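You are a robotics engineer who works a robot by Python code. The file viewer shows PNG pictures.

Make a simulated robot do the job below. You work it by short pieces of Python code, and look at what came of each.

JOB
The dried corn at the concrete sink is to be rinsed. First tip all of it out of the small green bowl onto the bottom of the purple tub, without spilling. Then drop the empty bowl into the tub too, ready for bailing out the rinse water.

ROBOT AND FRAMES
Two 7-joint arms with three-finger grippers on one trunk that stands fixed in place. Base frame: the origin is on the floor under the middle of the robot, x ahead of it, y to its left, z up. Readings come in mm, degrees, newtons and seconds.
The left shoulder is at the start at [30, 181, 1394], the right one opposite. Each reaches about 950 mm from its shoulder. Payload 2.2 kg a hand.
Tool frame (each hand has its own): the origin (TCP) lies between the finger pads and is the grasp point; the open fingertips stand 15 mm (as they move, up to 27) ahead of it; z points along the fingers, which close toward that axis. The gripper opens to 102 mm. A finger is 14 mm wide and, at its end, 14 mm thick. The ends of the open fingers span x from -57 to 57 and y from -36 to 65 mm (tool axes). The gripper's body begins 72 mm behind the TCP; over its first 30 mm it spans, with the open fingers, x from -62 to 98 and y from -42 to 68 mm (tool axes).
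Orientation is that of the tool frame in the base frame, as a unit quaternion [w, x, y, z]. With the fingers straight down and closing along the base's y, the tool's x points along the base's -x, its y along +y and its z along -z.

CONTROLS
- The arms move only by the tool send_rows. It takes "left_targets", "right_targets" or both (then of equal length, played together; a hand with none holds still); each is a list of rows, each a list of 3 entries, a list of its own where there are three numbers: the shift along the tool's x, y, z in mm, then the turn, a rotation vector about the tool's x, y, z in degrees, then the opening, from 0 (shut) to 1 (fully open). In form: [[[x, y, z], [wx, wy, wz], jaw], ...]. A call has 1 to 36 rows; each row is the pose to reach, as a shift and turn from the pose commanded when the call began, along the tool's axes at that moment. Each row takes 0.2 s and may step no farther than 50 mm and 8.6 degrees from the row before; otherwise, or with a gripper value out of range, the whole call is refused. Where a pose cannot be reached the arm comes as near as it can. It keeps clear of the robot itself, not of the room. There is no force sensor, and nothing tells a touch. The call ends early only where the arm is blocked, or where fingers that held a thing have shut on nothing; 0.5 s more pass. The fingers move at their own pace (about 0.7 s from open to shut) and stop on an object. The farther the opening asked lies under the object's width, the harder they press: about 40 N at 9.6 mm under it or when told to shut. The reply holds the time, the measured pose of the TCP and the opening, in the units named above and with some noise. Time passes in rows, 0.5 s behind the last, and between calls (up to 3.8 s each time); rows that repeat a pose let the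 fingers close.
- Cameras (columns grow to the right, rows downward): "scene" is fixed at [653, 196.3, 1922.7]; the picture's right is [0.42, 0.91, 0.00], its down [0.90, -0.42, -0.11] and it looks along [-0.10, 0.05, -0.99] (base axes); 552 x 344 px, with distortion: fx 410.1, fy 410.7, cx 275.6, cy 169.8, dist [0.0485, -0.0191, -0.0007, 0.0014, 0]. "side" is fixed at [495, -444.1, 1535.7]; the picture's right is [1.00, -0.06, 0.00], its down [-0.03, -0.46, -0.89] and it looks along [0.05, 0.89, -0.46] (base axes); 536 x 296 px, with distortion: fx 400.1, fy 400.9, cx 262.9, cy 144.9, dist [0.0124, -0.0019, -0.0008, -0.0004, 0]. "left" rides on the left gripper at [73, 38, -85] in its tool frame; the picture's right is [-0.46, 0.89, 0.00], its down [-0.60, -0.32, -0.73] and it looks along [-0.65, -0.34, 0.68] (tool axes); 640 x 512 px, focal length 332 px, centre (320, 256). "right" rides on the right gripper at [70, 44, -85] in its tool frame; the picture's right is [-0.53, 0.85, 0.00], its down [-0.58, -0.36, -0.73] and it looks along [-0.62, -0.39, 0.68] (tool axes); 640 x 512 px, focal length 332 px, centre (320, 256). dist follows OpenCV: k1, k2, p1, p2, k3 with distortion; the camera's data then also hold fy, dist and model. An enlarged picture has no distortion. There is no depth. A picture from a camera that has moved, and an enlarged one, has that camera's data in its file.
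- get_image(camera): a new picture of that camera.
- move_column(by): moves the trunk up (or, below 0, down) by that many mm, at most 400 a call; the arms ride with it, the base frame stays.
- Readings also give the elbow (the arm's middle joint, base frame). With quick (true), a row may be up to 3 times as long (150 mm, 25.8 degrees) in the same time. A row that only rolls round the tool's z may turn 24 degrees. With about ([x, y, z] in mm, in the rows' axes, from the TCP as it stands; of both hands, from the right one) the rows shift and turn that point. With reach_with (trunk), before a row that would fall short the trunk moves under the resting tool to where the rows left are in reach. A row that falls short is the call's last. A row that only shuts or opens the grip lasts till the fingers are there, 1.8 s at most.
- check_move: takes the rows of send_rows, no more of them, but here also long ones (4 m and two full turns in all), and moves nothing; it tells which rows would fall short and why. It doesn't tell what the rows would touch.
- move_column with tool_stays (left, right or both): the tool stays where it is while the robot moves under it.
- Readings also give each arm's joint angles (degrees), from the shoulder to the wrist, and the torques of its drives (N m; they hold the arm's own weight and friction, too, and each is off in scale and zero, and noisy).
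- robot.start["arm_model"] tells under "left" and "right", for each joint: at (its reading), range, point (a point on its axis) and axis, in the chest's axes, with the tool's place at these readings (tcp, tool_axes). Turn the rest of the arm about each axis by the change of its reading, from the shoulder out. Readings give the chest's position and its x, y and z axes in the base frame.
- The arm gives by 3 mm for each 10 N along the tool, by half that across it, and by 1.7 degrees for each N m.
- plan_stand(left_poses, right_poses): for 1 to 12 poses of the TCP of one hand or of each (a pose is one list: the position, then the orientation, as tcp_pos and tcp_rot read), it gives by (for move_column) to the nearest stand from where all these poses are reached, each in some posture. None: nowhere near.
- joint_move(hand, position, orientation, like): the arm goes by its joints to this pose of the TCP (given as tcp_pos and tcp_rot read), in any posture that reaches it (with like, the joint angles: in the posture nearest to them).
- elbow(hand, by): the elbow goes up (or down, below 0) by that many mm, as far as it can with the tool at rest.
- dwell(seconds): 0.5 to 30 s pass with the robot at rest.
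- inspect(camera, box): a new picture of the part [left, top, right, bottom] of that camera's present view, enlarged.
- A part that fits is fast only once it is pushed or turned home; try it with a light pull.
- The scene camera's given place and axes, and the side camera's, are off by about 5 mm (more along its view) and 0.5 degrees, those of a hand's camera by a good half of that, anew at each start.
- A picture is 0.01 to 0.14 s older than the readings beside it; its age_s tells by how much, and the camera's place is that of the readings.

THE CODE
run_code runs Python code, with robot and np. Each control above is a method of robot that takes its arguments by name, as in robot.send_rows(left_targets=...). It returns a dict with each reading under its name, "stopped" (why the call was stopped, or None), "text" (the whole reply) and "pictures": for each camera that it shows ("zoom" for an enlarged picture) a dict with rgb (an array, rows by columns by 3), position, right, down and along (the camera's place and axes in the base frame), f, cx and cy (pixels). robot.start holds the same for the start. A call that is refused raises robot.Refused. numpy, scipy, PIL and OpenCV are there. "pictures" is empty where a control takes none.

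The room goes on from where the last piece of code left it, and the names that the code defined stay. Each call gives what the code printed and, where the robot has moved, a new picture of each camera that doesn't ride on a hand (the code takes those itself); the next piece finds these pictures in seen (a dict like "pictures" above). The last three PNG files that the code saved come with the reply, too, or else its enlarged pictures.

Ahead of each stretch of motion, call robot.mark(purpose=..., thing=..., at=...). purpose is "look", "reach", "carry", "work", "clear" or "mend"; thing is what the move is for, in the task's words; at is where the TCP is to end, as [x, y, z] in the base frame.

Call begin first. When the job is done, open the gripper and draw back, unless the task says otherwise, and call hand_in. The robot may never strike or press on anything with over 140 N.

Request:
begin()

```text
The code runs in /workdir/runs/start0.
t: 0.0
left_tcp_pos: [386.6, 370.2, 1369.5]
left_tcp_rot: [0.0, 0.0, 1.0, 0.0]
left_gripper_width: 100.1
left_joint angles: [16.5, -6.2, 12.6, 108.5, -22.1, 61.0, -6.5]
left_joint torques: [-2.47, -8.76, -10.45, -6.42, 0.09, 0.01, -0.02]
left_elbow: [66.2, 320.1, 1736.2]
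right_tcp_pos: [491.1, 59.6, 1340.0]
right_tcp_rot: [-0.001, 0.0, 1.0, 0.0]
right_gripper_width: 99.5
right_joint angles: [-32.0, 26.3, 20.4, 81.7, -18.9, 63.7, 42.2]
right_joint torques: [-3.83, -13.94, -8.61, -8.56, 0.12, -0.06, 0.08]
right_elbow: [241.1, -149.0, 1690.2]
trunk travel left (down, up): [-479.0, 61.0]
chest position: [2.9, 1.4, 1392.7]
chest axes: [[1.0, 0.0, -0.0025], [0.0, 1.0, -0.0013], [0.0025, 0.0013, 1.0]]
at 0 s; pictures: scene, side
```

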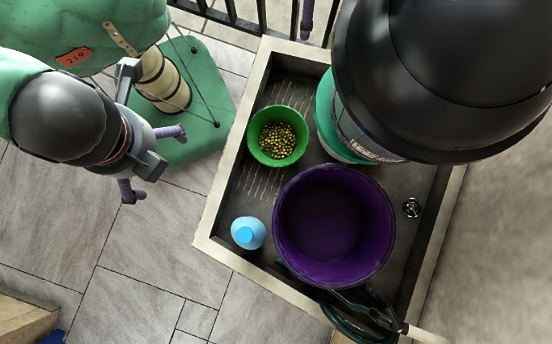

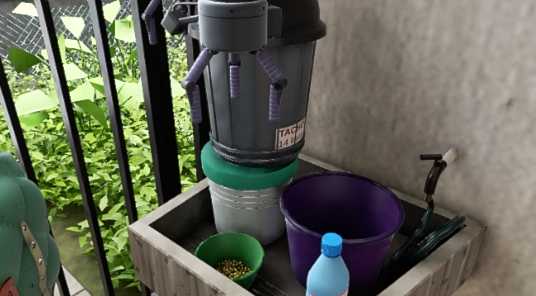

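```python
import json
from PIL import Image
print({k:(v if k not in ('pictures','text') else None) for k,v in robot.start.items()})
for k,p in robot.start['pictures'].items():
    print(k,{a:b for a,b in p.items() if a!='rgb'})
z1=robot.inspect(camera='scene',box=[210,70,420,300])
z2=robot.inspect(camera='side',box=[160,130,440,296])
for z in (z1,z2):
    p=z['pictures']['zoom']; print(p['rgb'].shape,{a:b for a,b in p.items() if a!='rgb'})
```

```text
{'stopped': None, 'text': None, 't': 0.0, 'left_tcp_pos': [386.6, 370.2, 1369.5], 'left_tcp_rot': [0.0, 0.0, 1.0, 0.0], 'left_gripper_width': 100.1, 'left_joint angles': [16.5, -6.2, 12.6, 108.5, -22.1, 61.0, -6.5], 'left_joint torques': [-2.47, -8.76, -10.45, -6.42, 0.09, 0.01, -0.02], 'left_elbow': [66.2, 320.1, 1736.2], 'right_tcp_pos': [491.1, 59.6, 1340.0], 'right_tcp_rot': [-0.001, 0.0, 1.0, 0.0], 'right_gripper_width': 99.5, 'right_joint angles': [-32.0, 26.3, 20.4, 81.7, -18.9, 63.7, 42.2], 'right_joint torques': [-3.83, -13.94, -8.61, -8.56, 0.12, -0.06, 0.08], 'right_elbow': [241.1, -149.0, 1690.2], 'trunk travel left (down, up)': [-479.0, 61.0], 'chest position': [2.9, 1.4, 1392.7], 'chest axes': [[1.0, 0.0, -0.0025], [0.0, 1.0, -0.0013], [0.0025, 0.0013, 1.0]], 'pictures': None, 'arm_model': {'left': {'at': [16.53, -6.23, 12.6, 108.46, -22.06, 61.03, -6.46], 'range': [[-129.0, 129.0], [-84.0, 118.0], [-26.0, 95.0], [2.0, 147.0], [-164.0, 164.0], [-115.0, 115.0], [-172.0, 172.0]], 'point': [[26.9, 122.2, -155.8], [26.5, 179.4, 1.6], [6.6, 237.5, 178.5], [62.3, 315.3, 343.8], [173.9, 342.4, 321.6], [378.6, 365.7, 208.6], [378.9, 365.8, 138.6]], 'axis': [[-0.0024, 0.3417, 0.9398], [-0.2837, 0.901, -0.3282], [-0.2837, 0.901, -0.3282], [-0.2837, 0.901, -0.3282], [-0.8713, -0.0993, 0.4806], [-0.1126, 0.9936, 0.0011],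 [-0.0041, -0.0016, 1.0]], 'slides': [False, False, False, False, False, False, False], 'tcp': [379.6, 366.1, -19.9], 'tool_axes': [[-1.0, 0.0, -0.0041], [-0.0001, 1.0, 0.0016], [0.0041, 0.0016, -1.0]]}, 'right': {'at': [-31.96, 26.3, 20.39, 81.72, -18.94, 63.73, 42.22], 'range': [[-129.0, 129.0], [-84.0, 118.0], [-26.0, 95.0], [2.0, 147.0], [-164.0, 164.0], [-115.0, 115.0], [-172.0, 172.0]], 'point': [[26.9, -125.5, -156.1], [26.5, -183.1, 1.2], [96.4, -199.6, 174.0], [233.8, -153.6, 298.5], [327.4, -85.4, 282.3], [483.9, 56.4, 179.1], [484.2, 56.5, 109.1]], 'axis': [[0.0024, 0.3442, -0.9389], [-0.5301, 0.7966, 0.2906], [-0.5301, 0.7966, 0.2906], [-0.5301, 0.7966, 0.2906], [0.6659, 0.6033, -0.439], [-0.6718, 0.7407, -0.0011], [0.0038, 0.0019, -1.0]], 'slides': [False, False, False, False, False, False, False], 'tcp': [484.8, 56.8, -49.4], 'tool_axes': [[-1.0, 0.0003, -0.0038], [0.0002, 1.0, 0.0019], [0.0038, 0.0019, -1.0]]}}}
scene {'position': array([ 653. ,  196.3, 1922.7]), 'right': array([0.4223, 0.9065, 0.    ]), 'down': array([ 0.9007, -0.4196, -0.1123]), 'along': array([-0.1018,  0.0474, -0.9937]), 'f': 410.1, 'cx': 275.6, 'cy': 169.8, 'fy': 410.7, 'dist': array([ 0.0485, -0.0191, -0.0007,  0.0014,  0.    ]), 'model': 'radial', 'age_s': 0.044}
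right {'position': array([ 422.4,  104.6, 1424. ]), 'right': array([ 0.5343,  0.8454, -0.0026]), 'down': array([ 0.5785, -0.3634,  0.7303]), 'along': array([ 0.6164, -0.3916, -0.6831]), 'f': 331.6, 'cx': 320.0, 'cy': 256.0, 'age_s': 0.043}
left {'position': array([ 312.5,  407.8, 1454.8]), 'right': array([ 0.4647,  0.8855, -0.0021]), 'down': array([ 0.6059, -0.3162,  0.73  ]), 'along': array([ 0.6457, -0.3405, -0.6834]), 'f': 331.6, 'cx': 320.0, 'cy': 256.0, 'age_s': 0.026}
side {'position': array([ 495. , -444.1, 1535.7]), 'right': array([ 0.9982, -0.0596,  0.    ]), 'down': array([-0.0272, -0.455 , -0.8901]), 'along': array([ 0.053 ,  0.8885, -0.4558]), 'f': 400.1, 'cx': 262.9, 'cy': 144.9, 'fy': 400.9, 'dist': array([ 0.0124, -0.0019, -0.0008, -0.0004,  0.    ]), 'model': 'radial', 'age_s': 0.034}
(347, 552, 3) {'position': array([ 653. ,  196.3, 1922.7]), 'right': array([0.4223, 0.9065, 0.    ]), 'down': array([ 0.9007, -0.4196, -0.1123]), 'along': array([-0.1018,  0.0474, -0.9937]), 'f': 621.6, 'cx': 216.9, 'cy': 150.3, 'age_s': 0.044}
(294, 536, 3) {'position': array([ 495. , -444.1, 1535.7]), 'right': array([ 0.9982, -0.0596,  0.    ]), 'down': array([-0.0272, -0.455 , -0.8901]), 'along': array([ 0.053 ,  0.8885, -0.4558]), 'f': 709.2, 'cx': 202.3, 'cy': 26.3, 'age_s': 0.034}
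at 0 s; pictures: 002_zoom.png, 003_zoom.png
```

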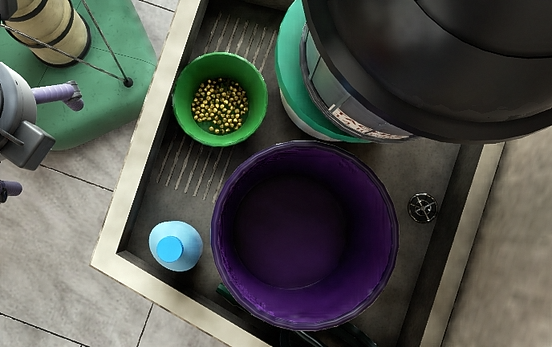

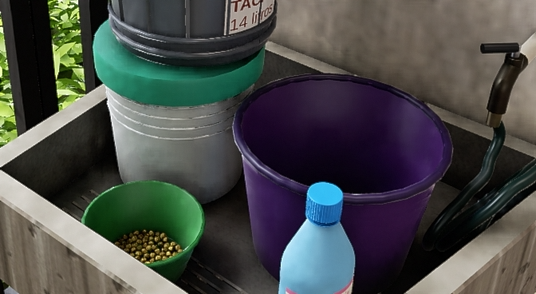

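```python
import cv2
def save(p,name,s=1):
    im=Image.fromarray(np.asarray(p['rgb']).astype(np.uint8))
    if s!=1: im=im.resize((int(im.width*s),int(im.height*s)),Image.LANCZOS)
    im.save(name)
P={}
P['L0']=robot.get_image(camera='left')['pictures']['left']
P['R0']=robot.get_image(camera='right')['pictures']['right']
P['S0']=robot.get_image(camera='scene')['pictures']['scene']
P['D0']=robot.get_image(camera='side')['pictures']['side']
save(P['L0'],'L0.png',1.5);save(P['R0'],'R0.png',1.5);save(P['S0'],'S0.png',2)
```

```text
at 0 s; pictures: L0.png, R0.png, S0.png
```

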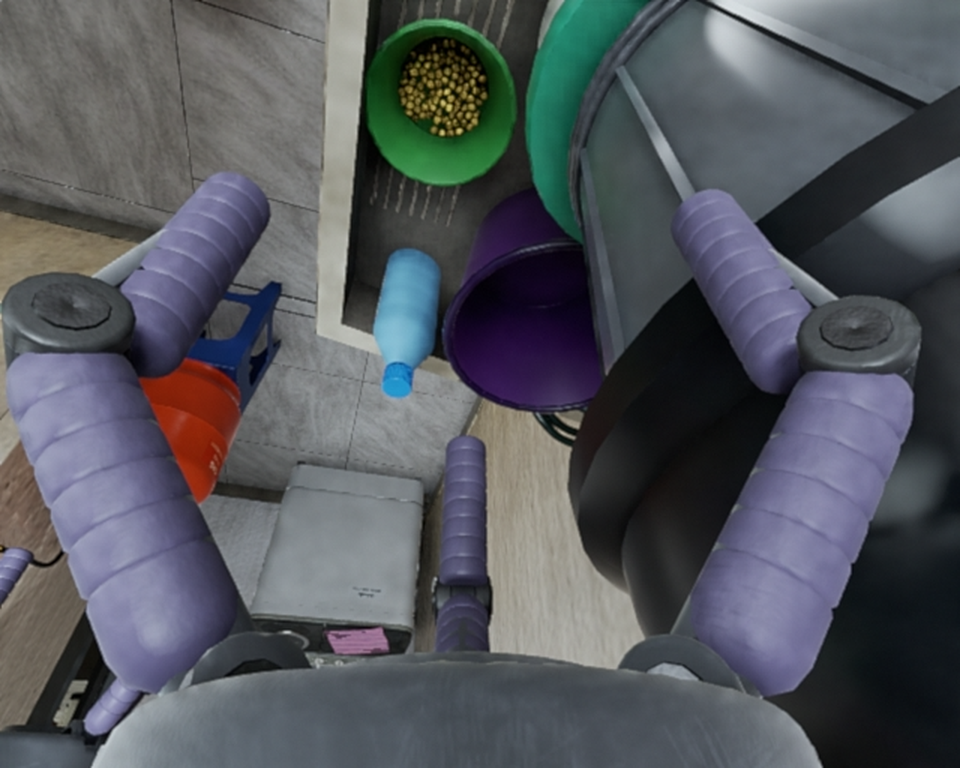

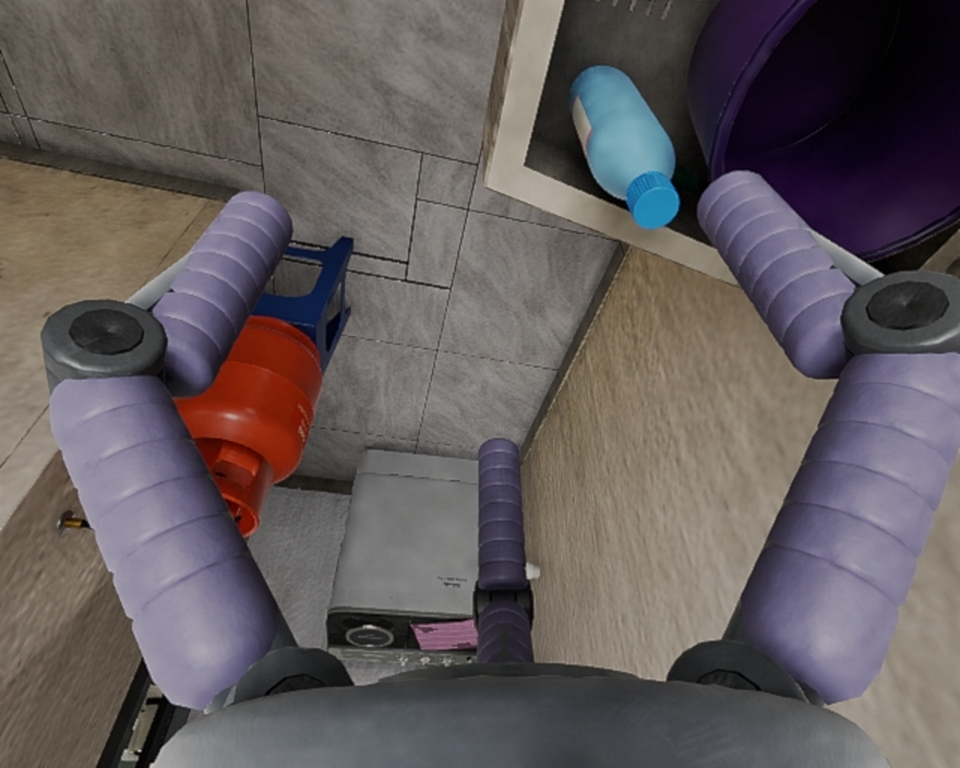

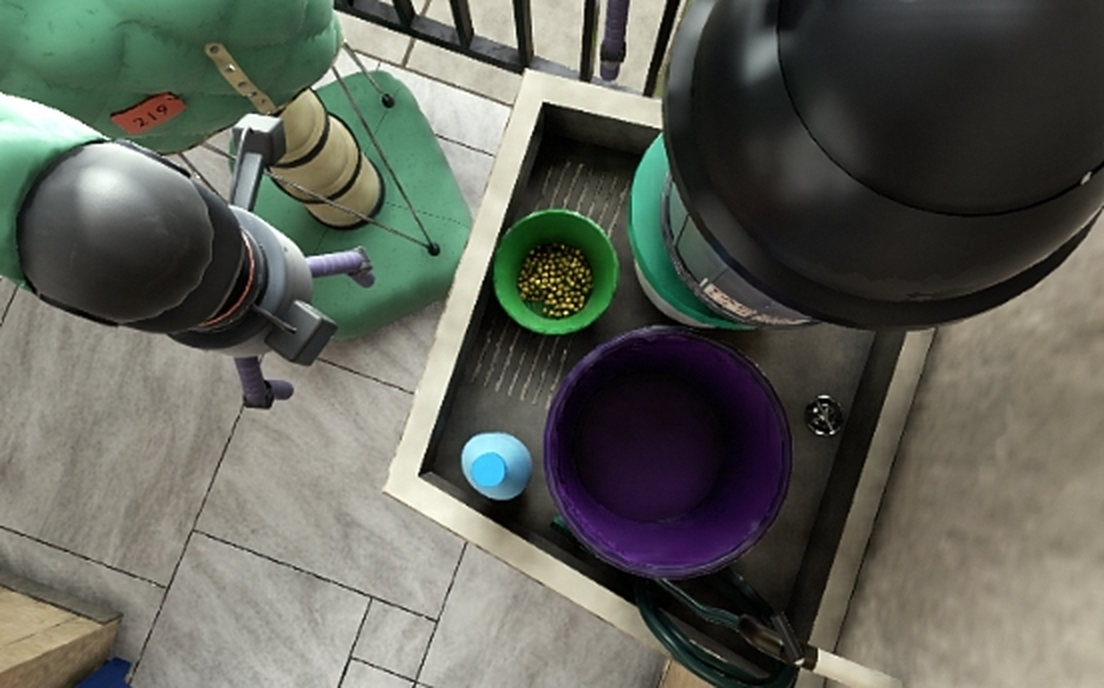

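```python
def ray(p,u,v):
    fx=p['f']; fy=p.get('fy',fx)
    if p.get('dist') is not None:
        K=np.array([[fx,0,p['cx']],[0,fy,p['cy']],[0,0,1.]])
        x,y=cv2.undistortPoints(np.array([[[u,v]]],float),K,np.array(p['dist'],float))[0,0]
    else: x=(u-p['cx'])/fx; y=(v-p['cy'])/fy
    d=np.array(p['right'])*x+np.array(p['down'])*y+np.array(p['along'])
    return np.array(p['position'],float),d/np.linalg.norm(d)
def proj(p,X):
    X=np.atleast_2d(np.array(X,float))-np.array(p['position'])
    x=X@np.array(p['right']);y=X@np.array(p['down']);z=X@np.array(p['along'])
    x=x/z;y=y/z
    if p.get('dist') is not None:
        k1,k2,p1,p2,k3=p['dist'];r2=x*x+y*y;k=1+k1*r2+k2*r2**2+k3*r2**3
        x,y=x*k+2*p1*x*y+p2*(r2+2*x*x),y*k+p1*(r2+2*y*y)+2*p2*x*y
    return np.stack([p['f']*x+p['cx'],p.get('fy',p['f'])*y+p['cy']],1)
def atz(p,u,v,z):
    o,d=ray(p,u,v); return o+d*(z-o[2])/d[2]
def tri(*obs):
    A=np.zeros((3,3));b=np.zeros(3);rs=[ray(*o) for o in obs]
    for o,d in rs:
        M=np.eye(3)-np.outer(d,d);A+=M;b+=M@o
    X=np.linalg.solve(A,b)
    return X.round(1),[round(float(np.linalg.norm(np.cross(X-o,d))),1) for o,d in rs]
def zoom(cam,box): return robot.inspect(camera=cam,box=box)['pictures']['zoom']
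P['Sb']=zoom('scene',[222,100,332,172])
P['Db']=zoom('side',[175,226,295,296])
P['Lb']=zoom('left',[215,0,375,128])
for k in ('Sb','Db','Lb'): save(P[k],k+'.png',2); print(P[k]['rgb'].shape,P[k]['f'])
```

```text
(347, 552, 3) 1980.9
(294, 536, 3) 1682.6
(512, 640, 3) 1326.3
at 0 s; pictures: Sb.png, Db.png, Lb.png
```

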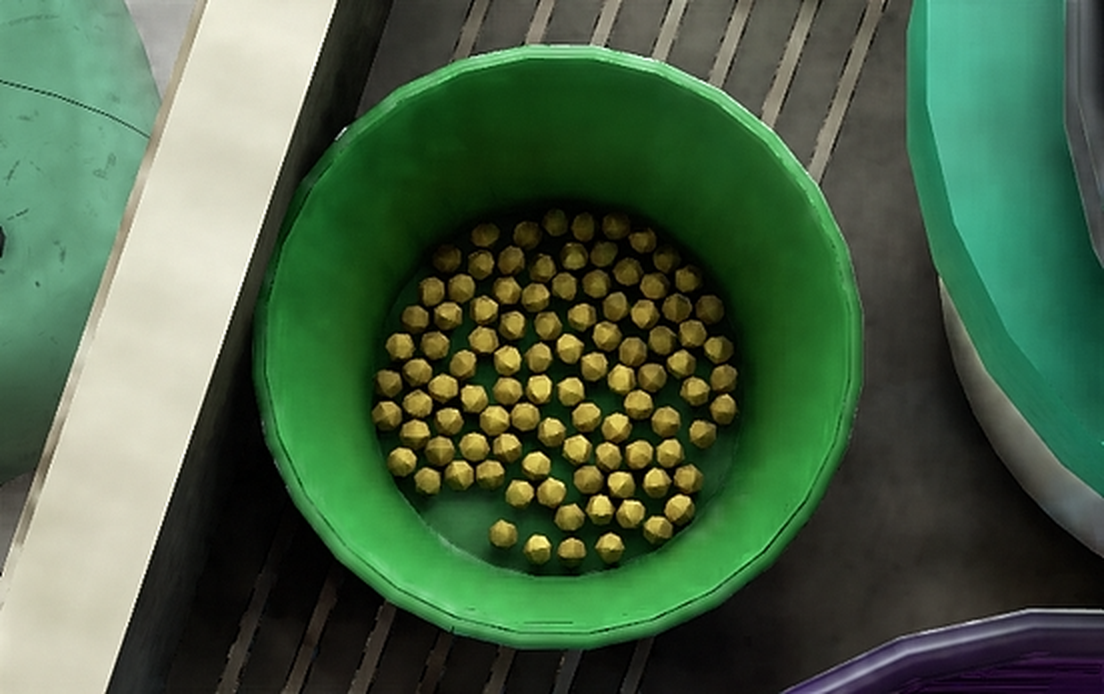

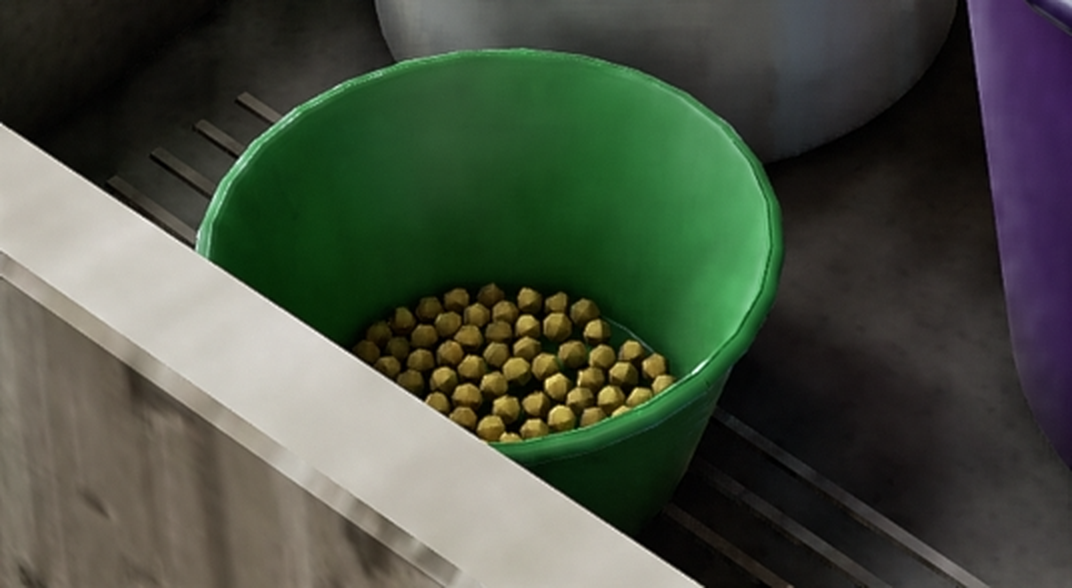

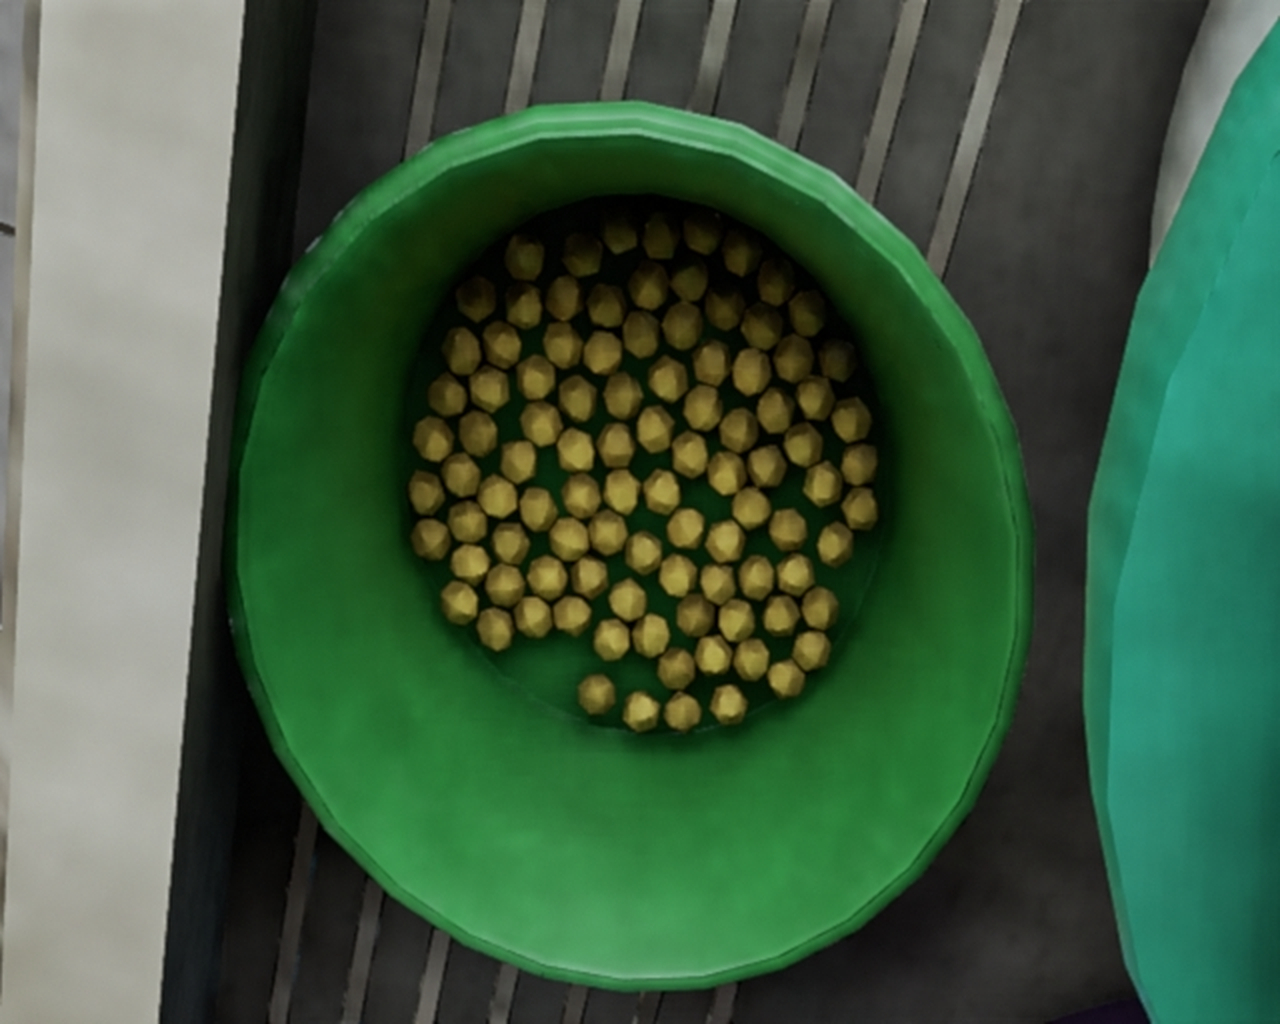

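```python
from scipy.optimize import least_squares
def fitcirc(obs,x0):
    def res(x):
        r=[]
        for p,pts in obs:
            for u,v in pts:
                X=atz(p,u,v,x[2]); r.append(np.hypot(X[0]-x[0],X[1]-x[1])-x[3])
        return np.array(r)
    s=least_squares(res,x0); return s.x.round(1),np.abs(s.fun).max().round(1)
h=lambda L:[(u/2,v/2) for u,v in L]
Sr=h([(560,44),(670,65),(760,120),(822,190),(862,320),(852,425),(790,545),(720,604),(640,638),(545,649),(440,628),(325,548),(268,440),(254,340),(285,220),(350,125),(440,66)])
Dr=h([(520,48),(620,65),(700,101),(760,165),(783,240),(770,310),(400,63),(300,105),(230,170),(196,240)])
Lr=h([(620,100),(740,122),(850,185),(935,275),(1005,400),(1035,550),(1020,690),(965,820),(830,940),(640,990),(470,950),(330,840),(245,690),(226,540),(242,360),(300,265),(420,150)])
print(fitcirc([(P['Sb'],Sr),(P['Db'],Dr),(P['Lb'],Lr)],[480,280,900,75]))
print(fitcirc([(P['Sb'],Sr),(P['Lb'],Lr)],[480,280,900,75]))
print(fitcirc([(P['Sb'],Sr),(P['Db'],Dr)],[480,280,900,75]))
print(tri((P['Sb'],503/2,534/2),(P['Lb'],596/2,693/2)))
print(tri((P['Sb'],609/2,547/2),(P['Lb'],729/2,704/2)))
print(tri((P['Sb'],485/2,235/2),(P['Lb'],524/2,257/2)))
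print(tri((P['Sb'],723/2,409/2),(P['Lb'],859/2,509/2)))
print(tri((P['Sb'],386/2,414/2),(P['Lb'],429/2,538/2)))
P['St']=zoom('scene',[225,150,445,300])
P['Dt']=zoom('side',[250,150,480,296])
P['Lt']=zoom('left',[230,110,450,286])
for k in ('St','Dt','Lt'): save(P[k],k+'.png',2); print(P[k]['rgb'].shape,P[k]['f'])
```

```text
(array([463.1, 284.2, 874.3,  82.2]), np.float64(7.2))
(array([464.4, 284.1, 873.4,  82.5]), np.float64(6.3))
(array([463.6, 289.4, 868.8,  82.9]), np.float64(4.8))
(array([495.5, 252.6, 807.5]), [5.4, 5.4])
(array([511.8, 278.4, 806.8]), [5.2, 5.2])
(array([415.1, 284.5, 809.7]), [5.3, 5.3])
(array([489.5, 324.4, 807.2]), [5.6, 5.6])
(array([450.1, 237.1, 809.3]), [5.3, 5.3])
(347, 552, 3) 952.5
(294, 536, 3) 806.6
(512, 640, 3) 964.6
at 0 s; pictures: St.png, Dt.png, Lt.png
```

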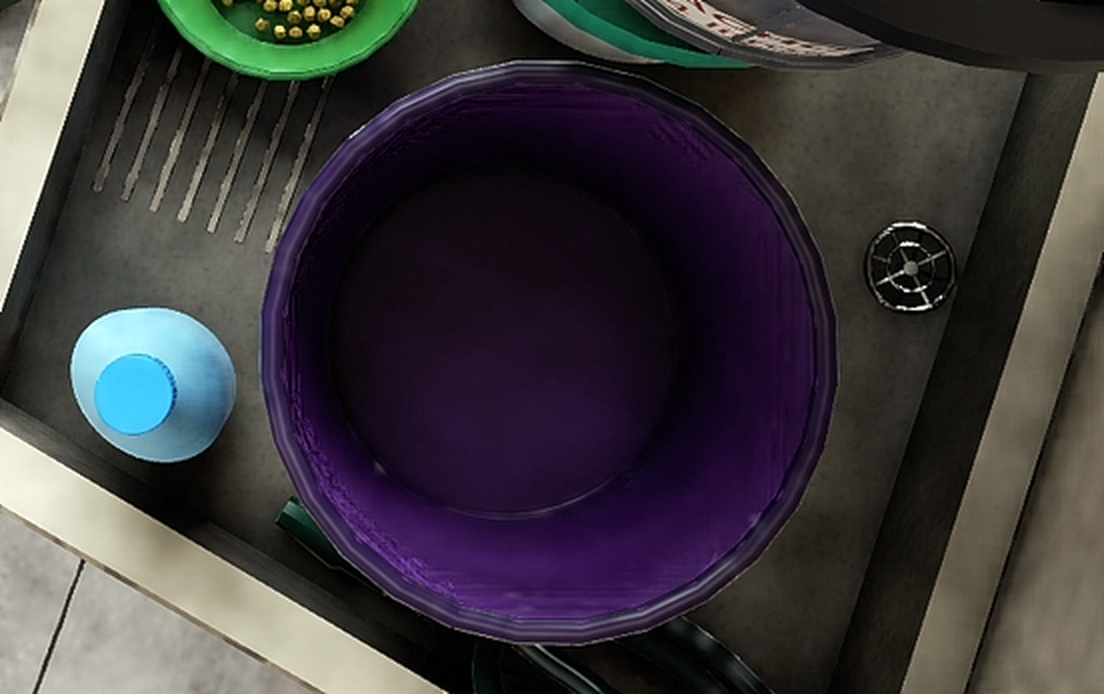

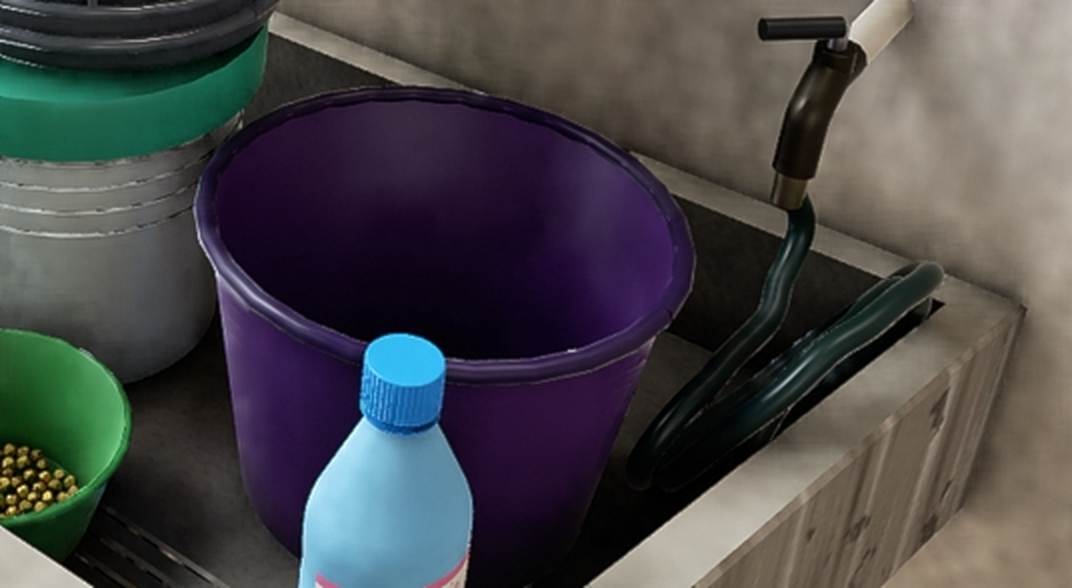

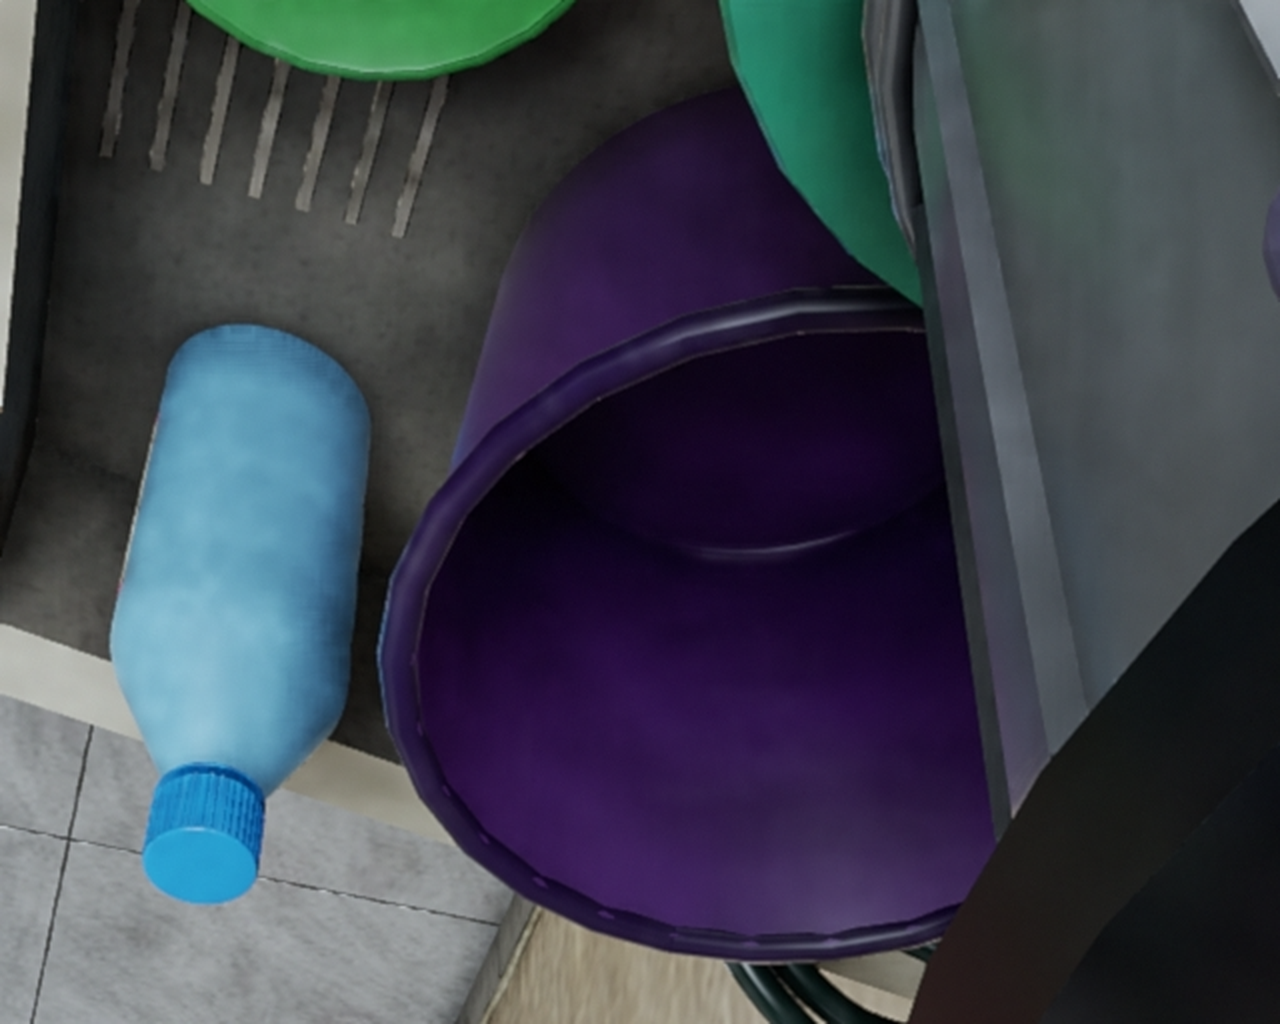

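```python
St=h([(540,59),(680,94),(790,195),(837,335),(815,460),(730,580),(560,645),(410,612),(300,505),(260,360),(290,220),(365,122)])
Dt=h([(400,85),(520,103),(630,155),(694,250),(300,100),(230,140),(194,210)])
Lt=h([(830,286),(690,314),(560,378),(450,475),(392,575),(378,660),(410,785),(530,900),(690,953),(860,958)])
print('tub',fitcirc([(P['St'],St),(P['Dt'],Dt),(P['Lt'],Lt)],[700,280,1000,135]))
print('tub SL',fitcirc([(P['St'],St),(P['Lt'],Lt)],[700,280,1000,135]))
print('tub SD',fitcirc([(P['St'],St),(P['Dt'],Dt)],[700,280,1000,135]))
print('cap',tri((P['St'],133/2,394/2),(P['Dt'],404/2,360/2),(P['Lt'],200/2,865/2),(P['R0'],656/1.5,207/1.5)))
# sink corner outer near right
print('corner',tri((P['S0'],385/2,490/2),(P['L0'],318/1.5,334/1.5),(P['R0'],486/1.5,186/1.5)))
print('corner in',tri((P['S0'],419/2,472/2),(P['L0'],342/1.5,322/1.5),(P['R0'],525/1.5,165/1.5)))
print('ribs',tri((P['St'],97/2,190/2),(P['Lt'],106/2,155/2)),tri((P['St'],239/2,242/2),(P['Lt'],352/2,222/2)))
save(P['D0'],'D0.png',2.2)
P['Dk']=zoom('side',[130,0,400,150]); save(P['Dk'],'Dk.png',2)
P['Rt']=zoom('right',[300,0,640,272]); save(P['Rt'],'Rt.png',2)
```

```text
tub (array([721.8, 303.5, 995.9, 141. ]), np.float64(6.2))
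tub SL (array([723.8, 303.1, 993.6, 141.6]), np.float64(5.5))
tub SD (array([722.9, 305.7, 995.3, 139.9]), np.float64(3.8))
cap (array([ 656.9,  117.8, 1051.1]), [4.1, 2.5, 4.3, 2.4])
corner (array([628. , -19.4, 910.3]), [4.2, 4.4, 1.5])
corner in (array([626.8,  26.9, 913.1]), [3.9, 5.6, 3.9])
ribs (array([541.9, 123.5, 801.7]), [5.7, 5.7]) (array([605.6, 186.6, 798.8]), [5.1, 5.1])
at 0 s; pictures: D0.png, Dk.png, Rt.png
```

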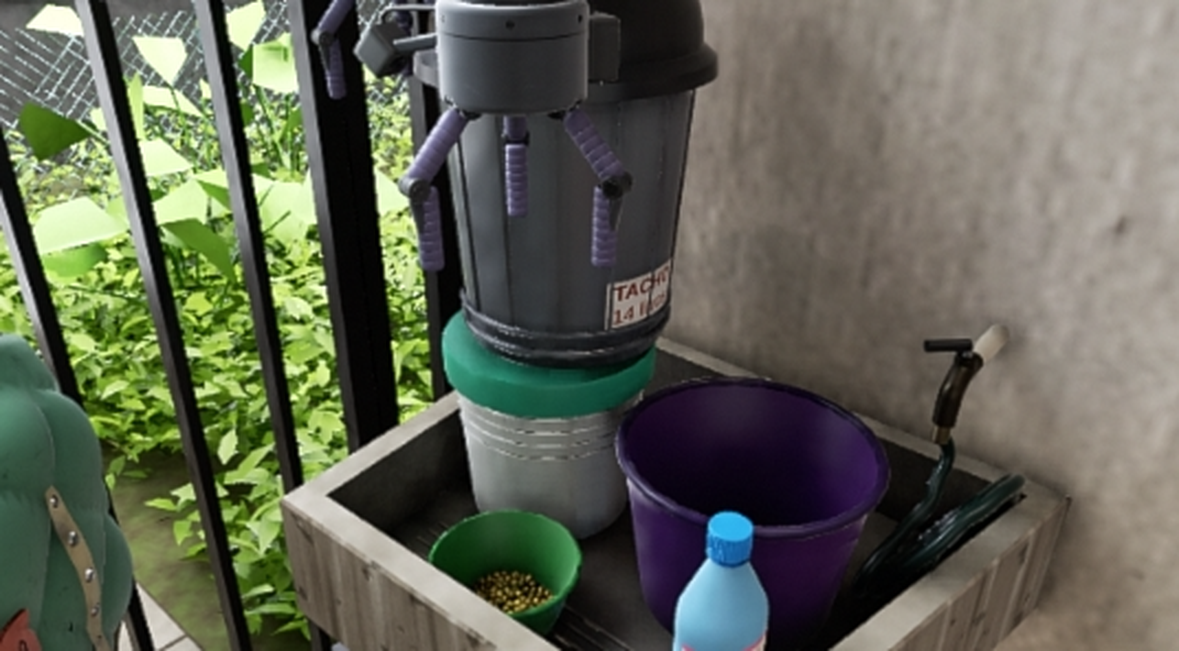

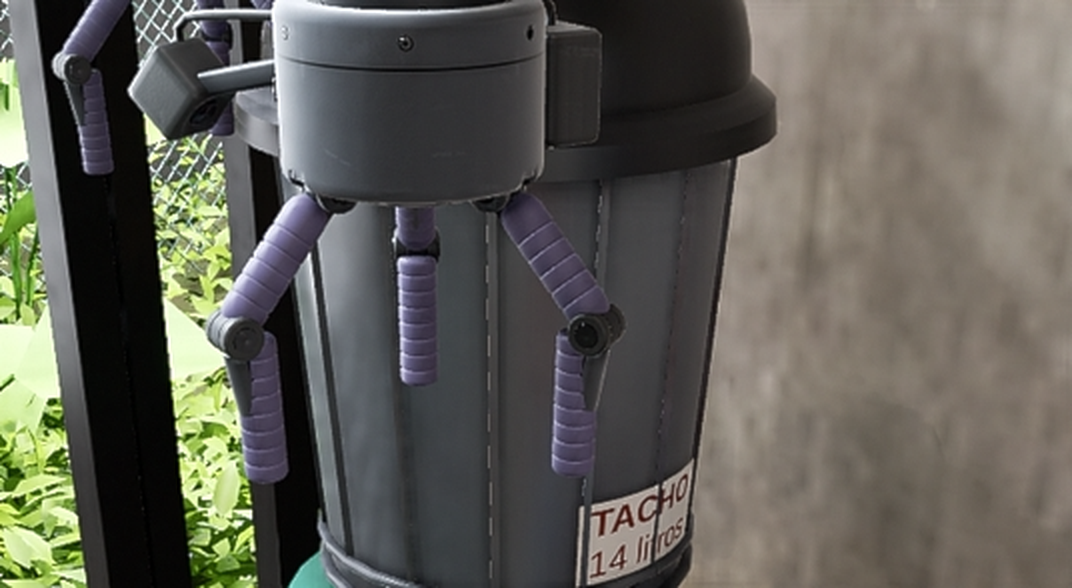

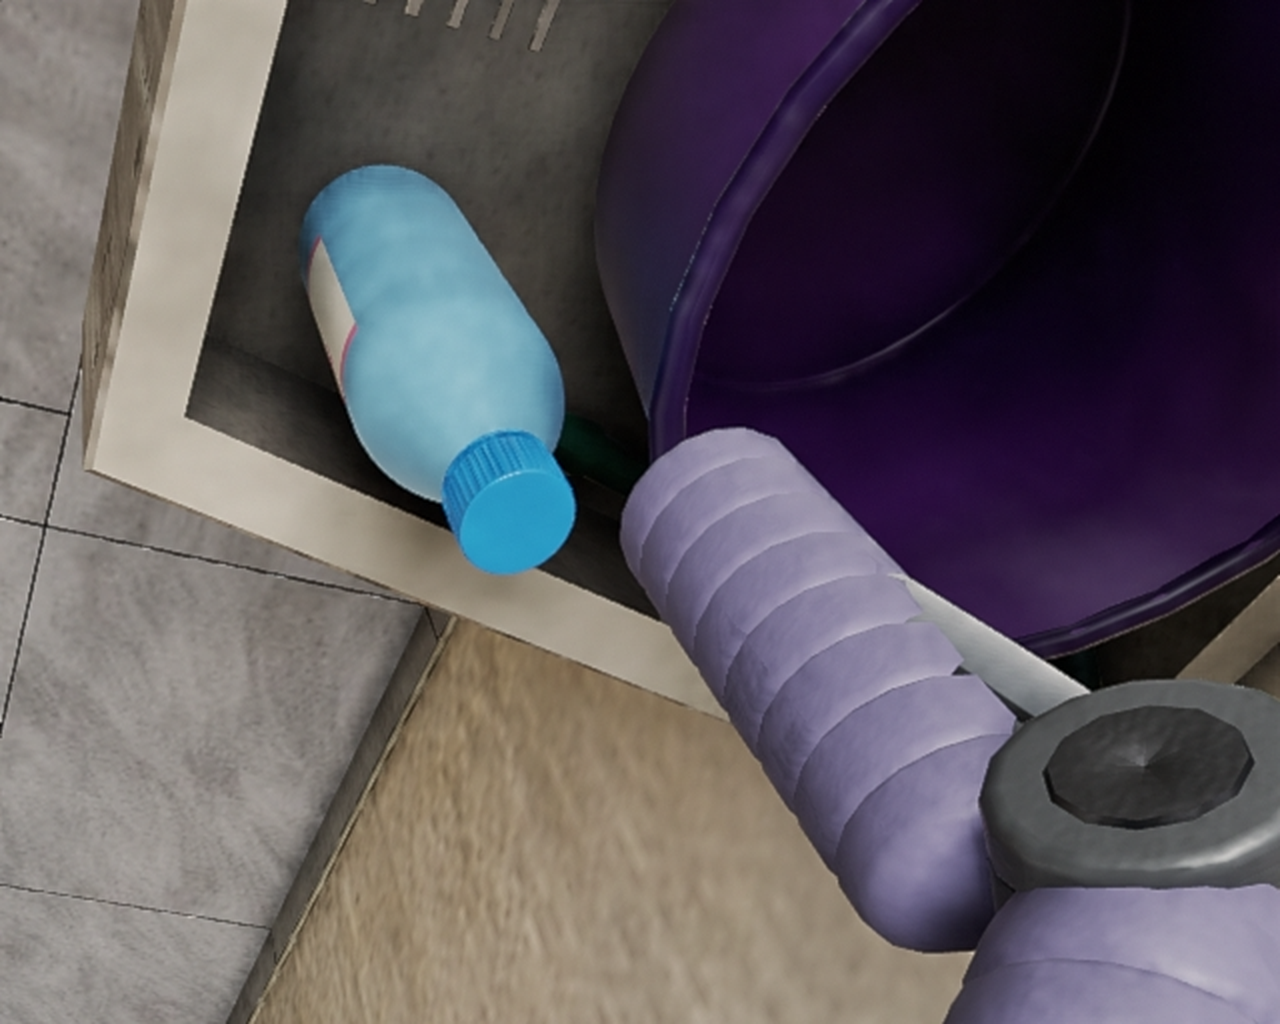

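```python
s=lambda L,k:[(u/k,v/k) for u,v in L]
# trash-can lid brim
a=s([(663,100),(672,165),(710,235),(780,295),(890,329),(990,305),(1070,250),(680,25)],2)
b=s([(776,100),(234,100)],2)
c=s([(570,470),(585,420),(640,335),(780,205),(900,120)],1.5)
print('brim',fitcirc([(P['S0'],a),(P['L0'],c)],[560,490,1330,150]))
for z in (1300,1330,1360,1390):
    pts=np.array([atz(P['S0'],u,v,z) for u,v in a])
    r=least_squares(lambda x:np.hypot(pts[:,0]-x[0],pts[:,1]-x[1])-x[2],[560,490,150]).x
    th=np.linspace(0,2*np.pi,200);C=np.stack([r[0]+r[2]*np.cos(th),r[1]+r[2]*np.sin(th),0*th+z],1)
    q=proj(P['Dk'],C)*2
    print(z,r.round(0),q[q[:,0].argmin()].round(),q[q[:,0].argmax()].round())
# teal lid
a=s([(660,135),(637,170),(628,215),(640,265),(690,312),(740,330)],2)
b=s([(443,340),(460,314)],2.2)
c=s([(565,0),(535,60),(526,120),(535,190),(580,243)],1.5)
print('teal',fitcirc([(P['S0'],a),(P['D0'],b),(P['L0'],c)],[540,490,1030,115]))
print('far-left corner',tri((P['S0'],526/2,68/2),(P['D0'],283/2.2,498/2.2)),tri((P['S0'],544/2,102/2),(P['D0'],326/2.2,495/2.2)))
print('tap handle',tri((P['S0'],776/2,615/2),(P['D0'],925/2.2,346/2.2)),tri((P['S0'],800/2,660/2),(P['D0'],972/2.2,345/2.2)))
print('sink inner edge',[atz(P['Sb'],u/2,v/2,911).round() for u,v in[(335,0),(108,692)]],[atz(P['Lb'],u/2,v/2,911).round() for u,v in[(245,0),(160,1020)]])
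# tub bottom
a=s([(500,168),(620,210),(682,340),(640,467),(520,520),(380,470),(330,340),(380,220)],2)
c=s([(750,555),(860,533),(680,548)],2)
d=s([(1127,20),(1105,115),(1030,230),(940,315),(850,370),(760,388)],2)
print('tub bottom',fitcirc([(P['St'],a),(P['Lt'],c),(P['Rt'],d)],[720,300,810,100]))
a=s([(560,205),(690,250),(745,390),(700,510),(560,576),(430,520),(372,390),(420,260)],2)
c=s([(650,195),(810,265),(890,470),(850,630),(650,735),(490,665),(403,470),(460,275)],2)
print('bowl bottom',fitcirc([(P['Sb'],a),(P['Lb'],c)],[463,284,805,50]))
```

```text
brim (array([ 540.6,  516.7, 1343.6,  162.8]), np.float64(4.6))
1300 [533. 542. 174.] [212. 196.] [775. 193.]
1330 [539. 525. 166.] [228. 151.] [780. 149.]
1360 [545. 508. 158.] [245. 104.] [785. 102.]
1390 [551. 492. 149.] [264.  53.] [790.  54.]
teal (array([ 521.2,  493.1, 1032.3,  132.9]), np.float64(7.3))
far-left corner (array([213.2, 364. , 904.6]), [2.4, 2.4]) (array([261.9, 366.3, 904.1]), [4.1, 4.1])
tap handle (array([ 898.2,  320. , 1101.8]), [3.6, 3.6]) (array([ 946.4,  321.6, 1100.5]), [2.0, 2.0])
sink inner edge [array([366., 271., 911.]), array([507., 142., 911.])] [array([345., 279., 911.]), array([477., 157., 911.])]
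tub bottom (array([728.7, 306.6, 794.3, 103.6]), np.float64(3.8))
bowl bottom (array([463.7, 285.2, 806.6,  53.7]), np.float64(5.8))
at 0 s; pictures: none, as the robot has not moved
```

```python
from scipy.spatial.transform import Rotation as Rot
# joint refinement of camera poses (with priors) and circles
camof=lambda k:{'S':0,'D':1,'L':2,'R':3}[k[0]]
def adj(p,c):
    q=dict(p);R=Rot.from_rotvec(np.radians(c[3:])).as_matrix()
    q['position']=np.array(p['position'])+c[:3]
    for a in('right','down','along'):q[a]=R@np.array(p[a])
    return q
circs={'bowl':([('Sb',Sr),('Db',Dr),('Lb',Lr)],[464,284,873,82]),
 'tub':([('St',St),('Dt',Dt),('Lt',Lt),('Rt',h([(868,0),(780,105),(708,220),(670,310),(648,420),(1030,660),(1170,605),(1275,545)]))],[723,304,995,141]),
 'bowlbot':([('Sb',a),('Lb',c)],[464,285,806,53]),
 'brim':([('S0',s([(663,100),(672,165),(710,235),(780,295),(890,329),(990,305),(1070,250),(680,25)],2)),('L0',s([(570,470),(585,420),(640,335),(780,205),(900,120)],1.5))],[540,517,1343,163]),
}
pts={'k1':[('Sb',503/2,534/2),('Lb',596/2,693/2)],'k2':[('Sb',485/2,235/2),('Lb',524/2,257/2)],'k3':[('Sb',723/2,409/2),('Lb',859/2,509/2)],
 'cap':[('St',133/2,394/2),('Dt',404/2,360/2),('Lt',200/2,865/2),('Rt',516/2,521/2)],
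 'c_out':[('S0',385/2,490/2),('L0',318/1.5,334/1.5),('Rt',86/2,469/2)],
 'c_in':[('S0',419/2,472/2),('L0',342/1.5,322/1.5),('Rt',185/2,417/2)],
 'rib7':[('St',270/2,251/2),('Lt',399/2,236/2),('Rt',536/2,50/2)],'rib6':[('St',239/2,242/2),('Lt',352/2,222/2),('Rt',496/2,39/2)],
 'f_out':[('S0',526/2,68/2),('D0',283/2.2,498/2.2)],'f_in':[('S0',544/2,102/2),('D0',326/2.2,495/2.2)]}
x0=np.concatenate([np.zeros(24)]+[v[1] for v in circs.values()]+[tri(*[(P[k],u,v) for k,u,v in o])[0] for o in pts.values()])
sig=np.array([5,5,7,.4,.4,.4,5,7,5,.4,.4,.4]+[3,3,3,.3,.3,.3]*2)
def res(x):
    Q={k:adj(p,x[6*camof(k):6*camof(k)+6]) for k,p in P.items()}
    r=list(x[:24]/sig);i=24
    for n,(obs,_) in circs.items():
        cc=x[i:i+4];i+=4
        for k,L in obs:
            for u,v in L:
                X=atz(Q[k],u,v,cc[2]);r.append((np.hypot(*(X[:2]-cc[:2]))-cc[3])/(6 if n=='brim' else 2))
    for n,o in pts.items():
        X=x[i:i+3];i+=3
        for k,u,v in o:
            oo,d=ray(Q[k],u,v);r+=list(np.cross(X-oo,d)/(1.5 if k[1]=='0' else .7))
    return np.array(r)
sol=least_squares(res,x0);x=sol.x
print(x[:24].reshape(4,6).round(2),np.abs(sol.fun).max())
i=24
for n in circs: print(n,x[i:i+4].round(1));i+=4
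G={}
for n in pts: G[n]=x[i:i+3];print(n,x[i:i+3].round(1));i+=3
CAL=x[:24].reshape(4,6).copy()
Q={k:adj(p,CAL[camof(k)]) for k,p in P.items()}
print('inner edge',[atz(Q['Sb'],u/2,v/2,G['c_in'][2]).round() for u,v in[(335,0),(108,692)]],[atz(Q['Lb'],u/2,v/2,G['c_in'][2]).round() for u,v in[(245,0),(160,1020)]])
print('fence',[atz(Q['S0'],u/2,v/2,z).round() for z in (0,100) for u,v in[(340,5),(520,62)]])
def circle(c,n=90):
    t=np.linspace(0,2*np.pi,n);return np.stack([c[0]+c[3]*np.cos(t),c[1]+c[3]*np.sin(t),0*t+c[2]],1)
def overlay(p,curves,name,k=2):
    im=cv2.resize(np.asarray(p['rgb']).astype(np.uint8),None,fx=k,fy=k,interpolation=cv2.INTER_CUBIC)
    for C in curves:
        ok=(C-p['position'])@np.array(p['along'])>20
        for u,v in proj(p,C[ok])*k:
            if abs(u)<5000 and abs(v)<5000: cv2.circle(im,(int(u),int(v)),1,(255,40,40),-1)
    Image.fromarray(im).save(name)
cs=[circle(c) for c in([540,517,1340,163],[530,500,1030,128],[530,500,995,128],[540,517,1050,120],[530,500,800,105])]
for k in('S0','D0','L0'):overlay(Q[k],cs,'o'+k+'.png')
```

```text
[[-2.64  1.76 -1.62 -0.35  0.02  0.22]
 [ 2.08  2.56 -0.5  -0.11 -0.05 -0.13]
 [ 1.85  1.27  0.21  0.11 -0.16  0.05]
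 [-1.65 -2.38  0.27  0.23  0.13 -0.1 ]] 1.3420881423960676
bowl [464.5 282.9 874.3  82.2]
tub [721.6 301.  997.9 138.8]
bowlbot [464.1 283.7 807.4  53.5]
brim [ 539.1  510.7 1348.8  159.7]
k1 [495.9 251.2 808.8]
k2 [415.6 282.7 809.7]
k3 [489.7 322.8 810.1]
cap [ 657.6  116.8 1050.9]
c_out [628.1 -23.2 906.3]
c_in [628.   24.  911.4]
rib7 [618.  199.4 803.5]
rib6 [605.7 186.2 802.6]
f_out [217.6 356.3 911.4]
f_in [265.7 358.7 910.6]
inner edge [array([364., 265., 911.]), array([505., 137., 911.])] [array([348., 282., 911.]), array([480., 160., 911.])]
fence [array([-511.,  152.,    0.]), array([-196.,  492.,    0.]), array([-450.,  154.,  100.]), array([-152.,  477.,  100.])]
at 0 s; pictures: oS0.png, oD0.png, oL0.png
```

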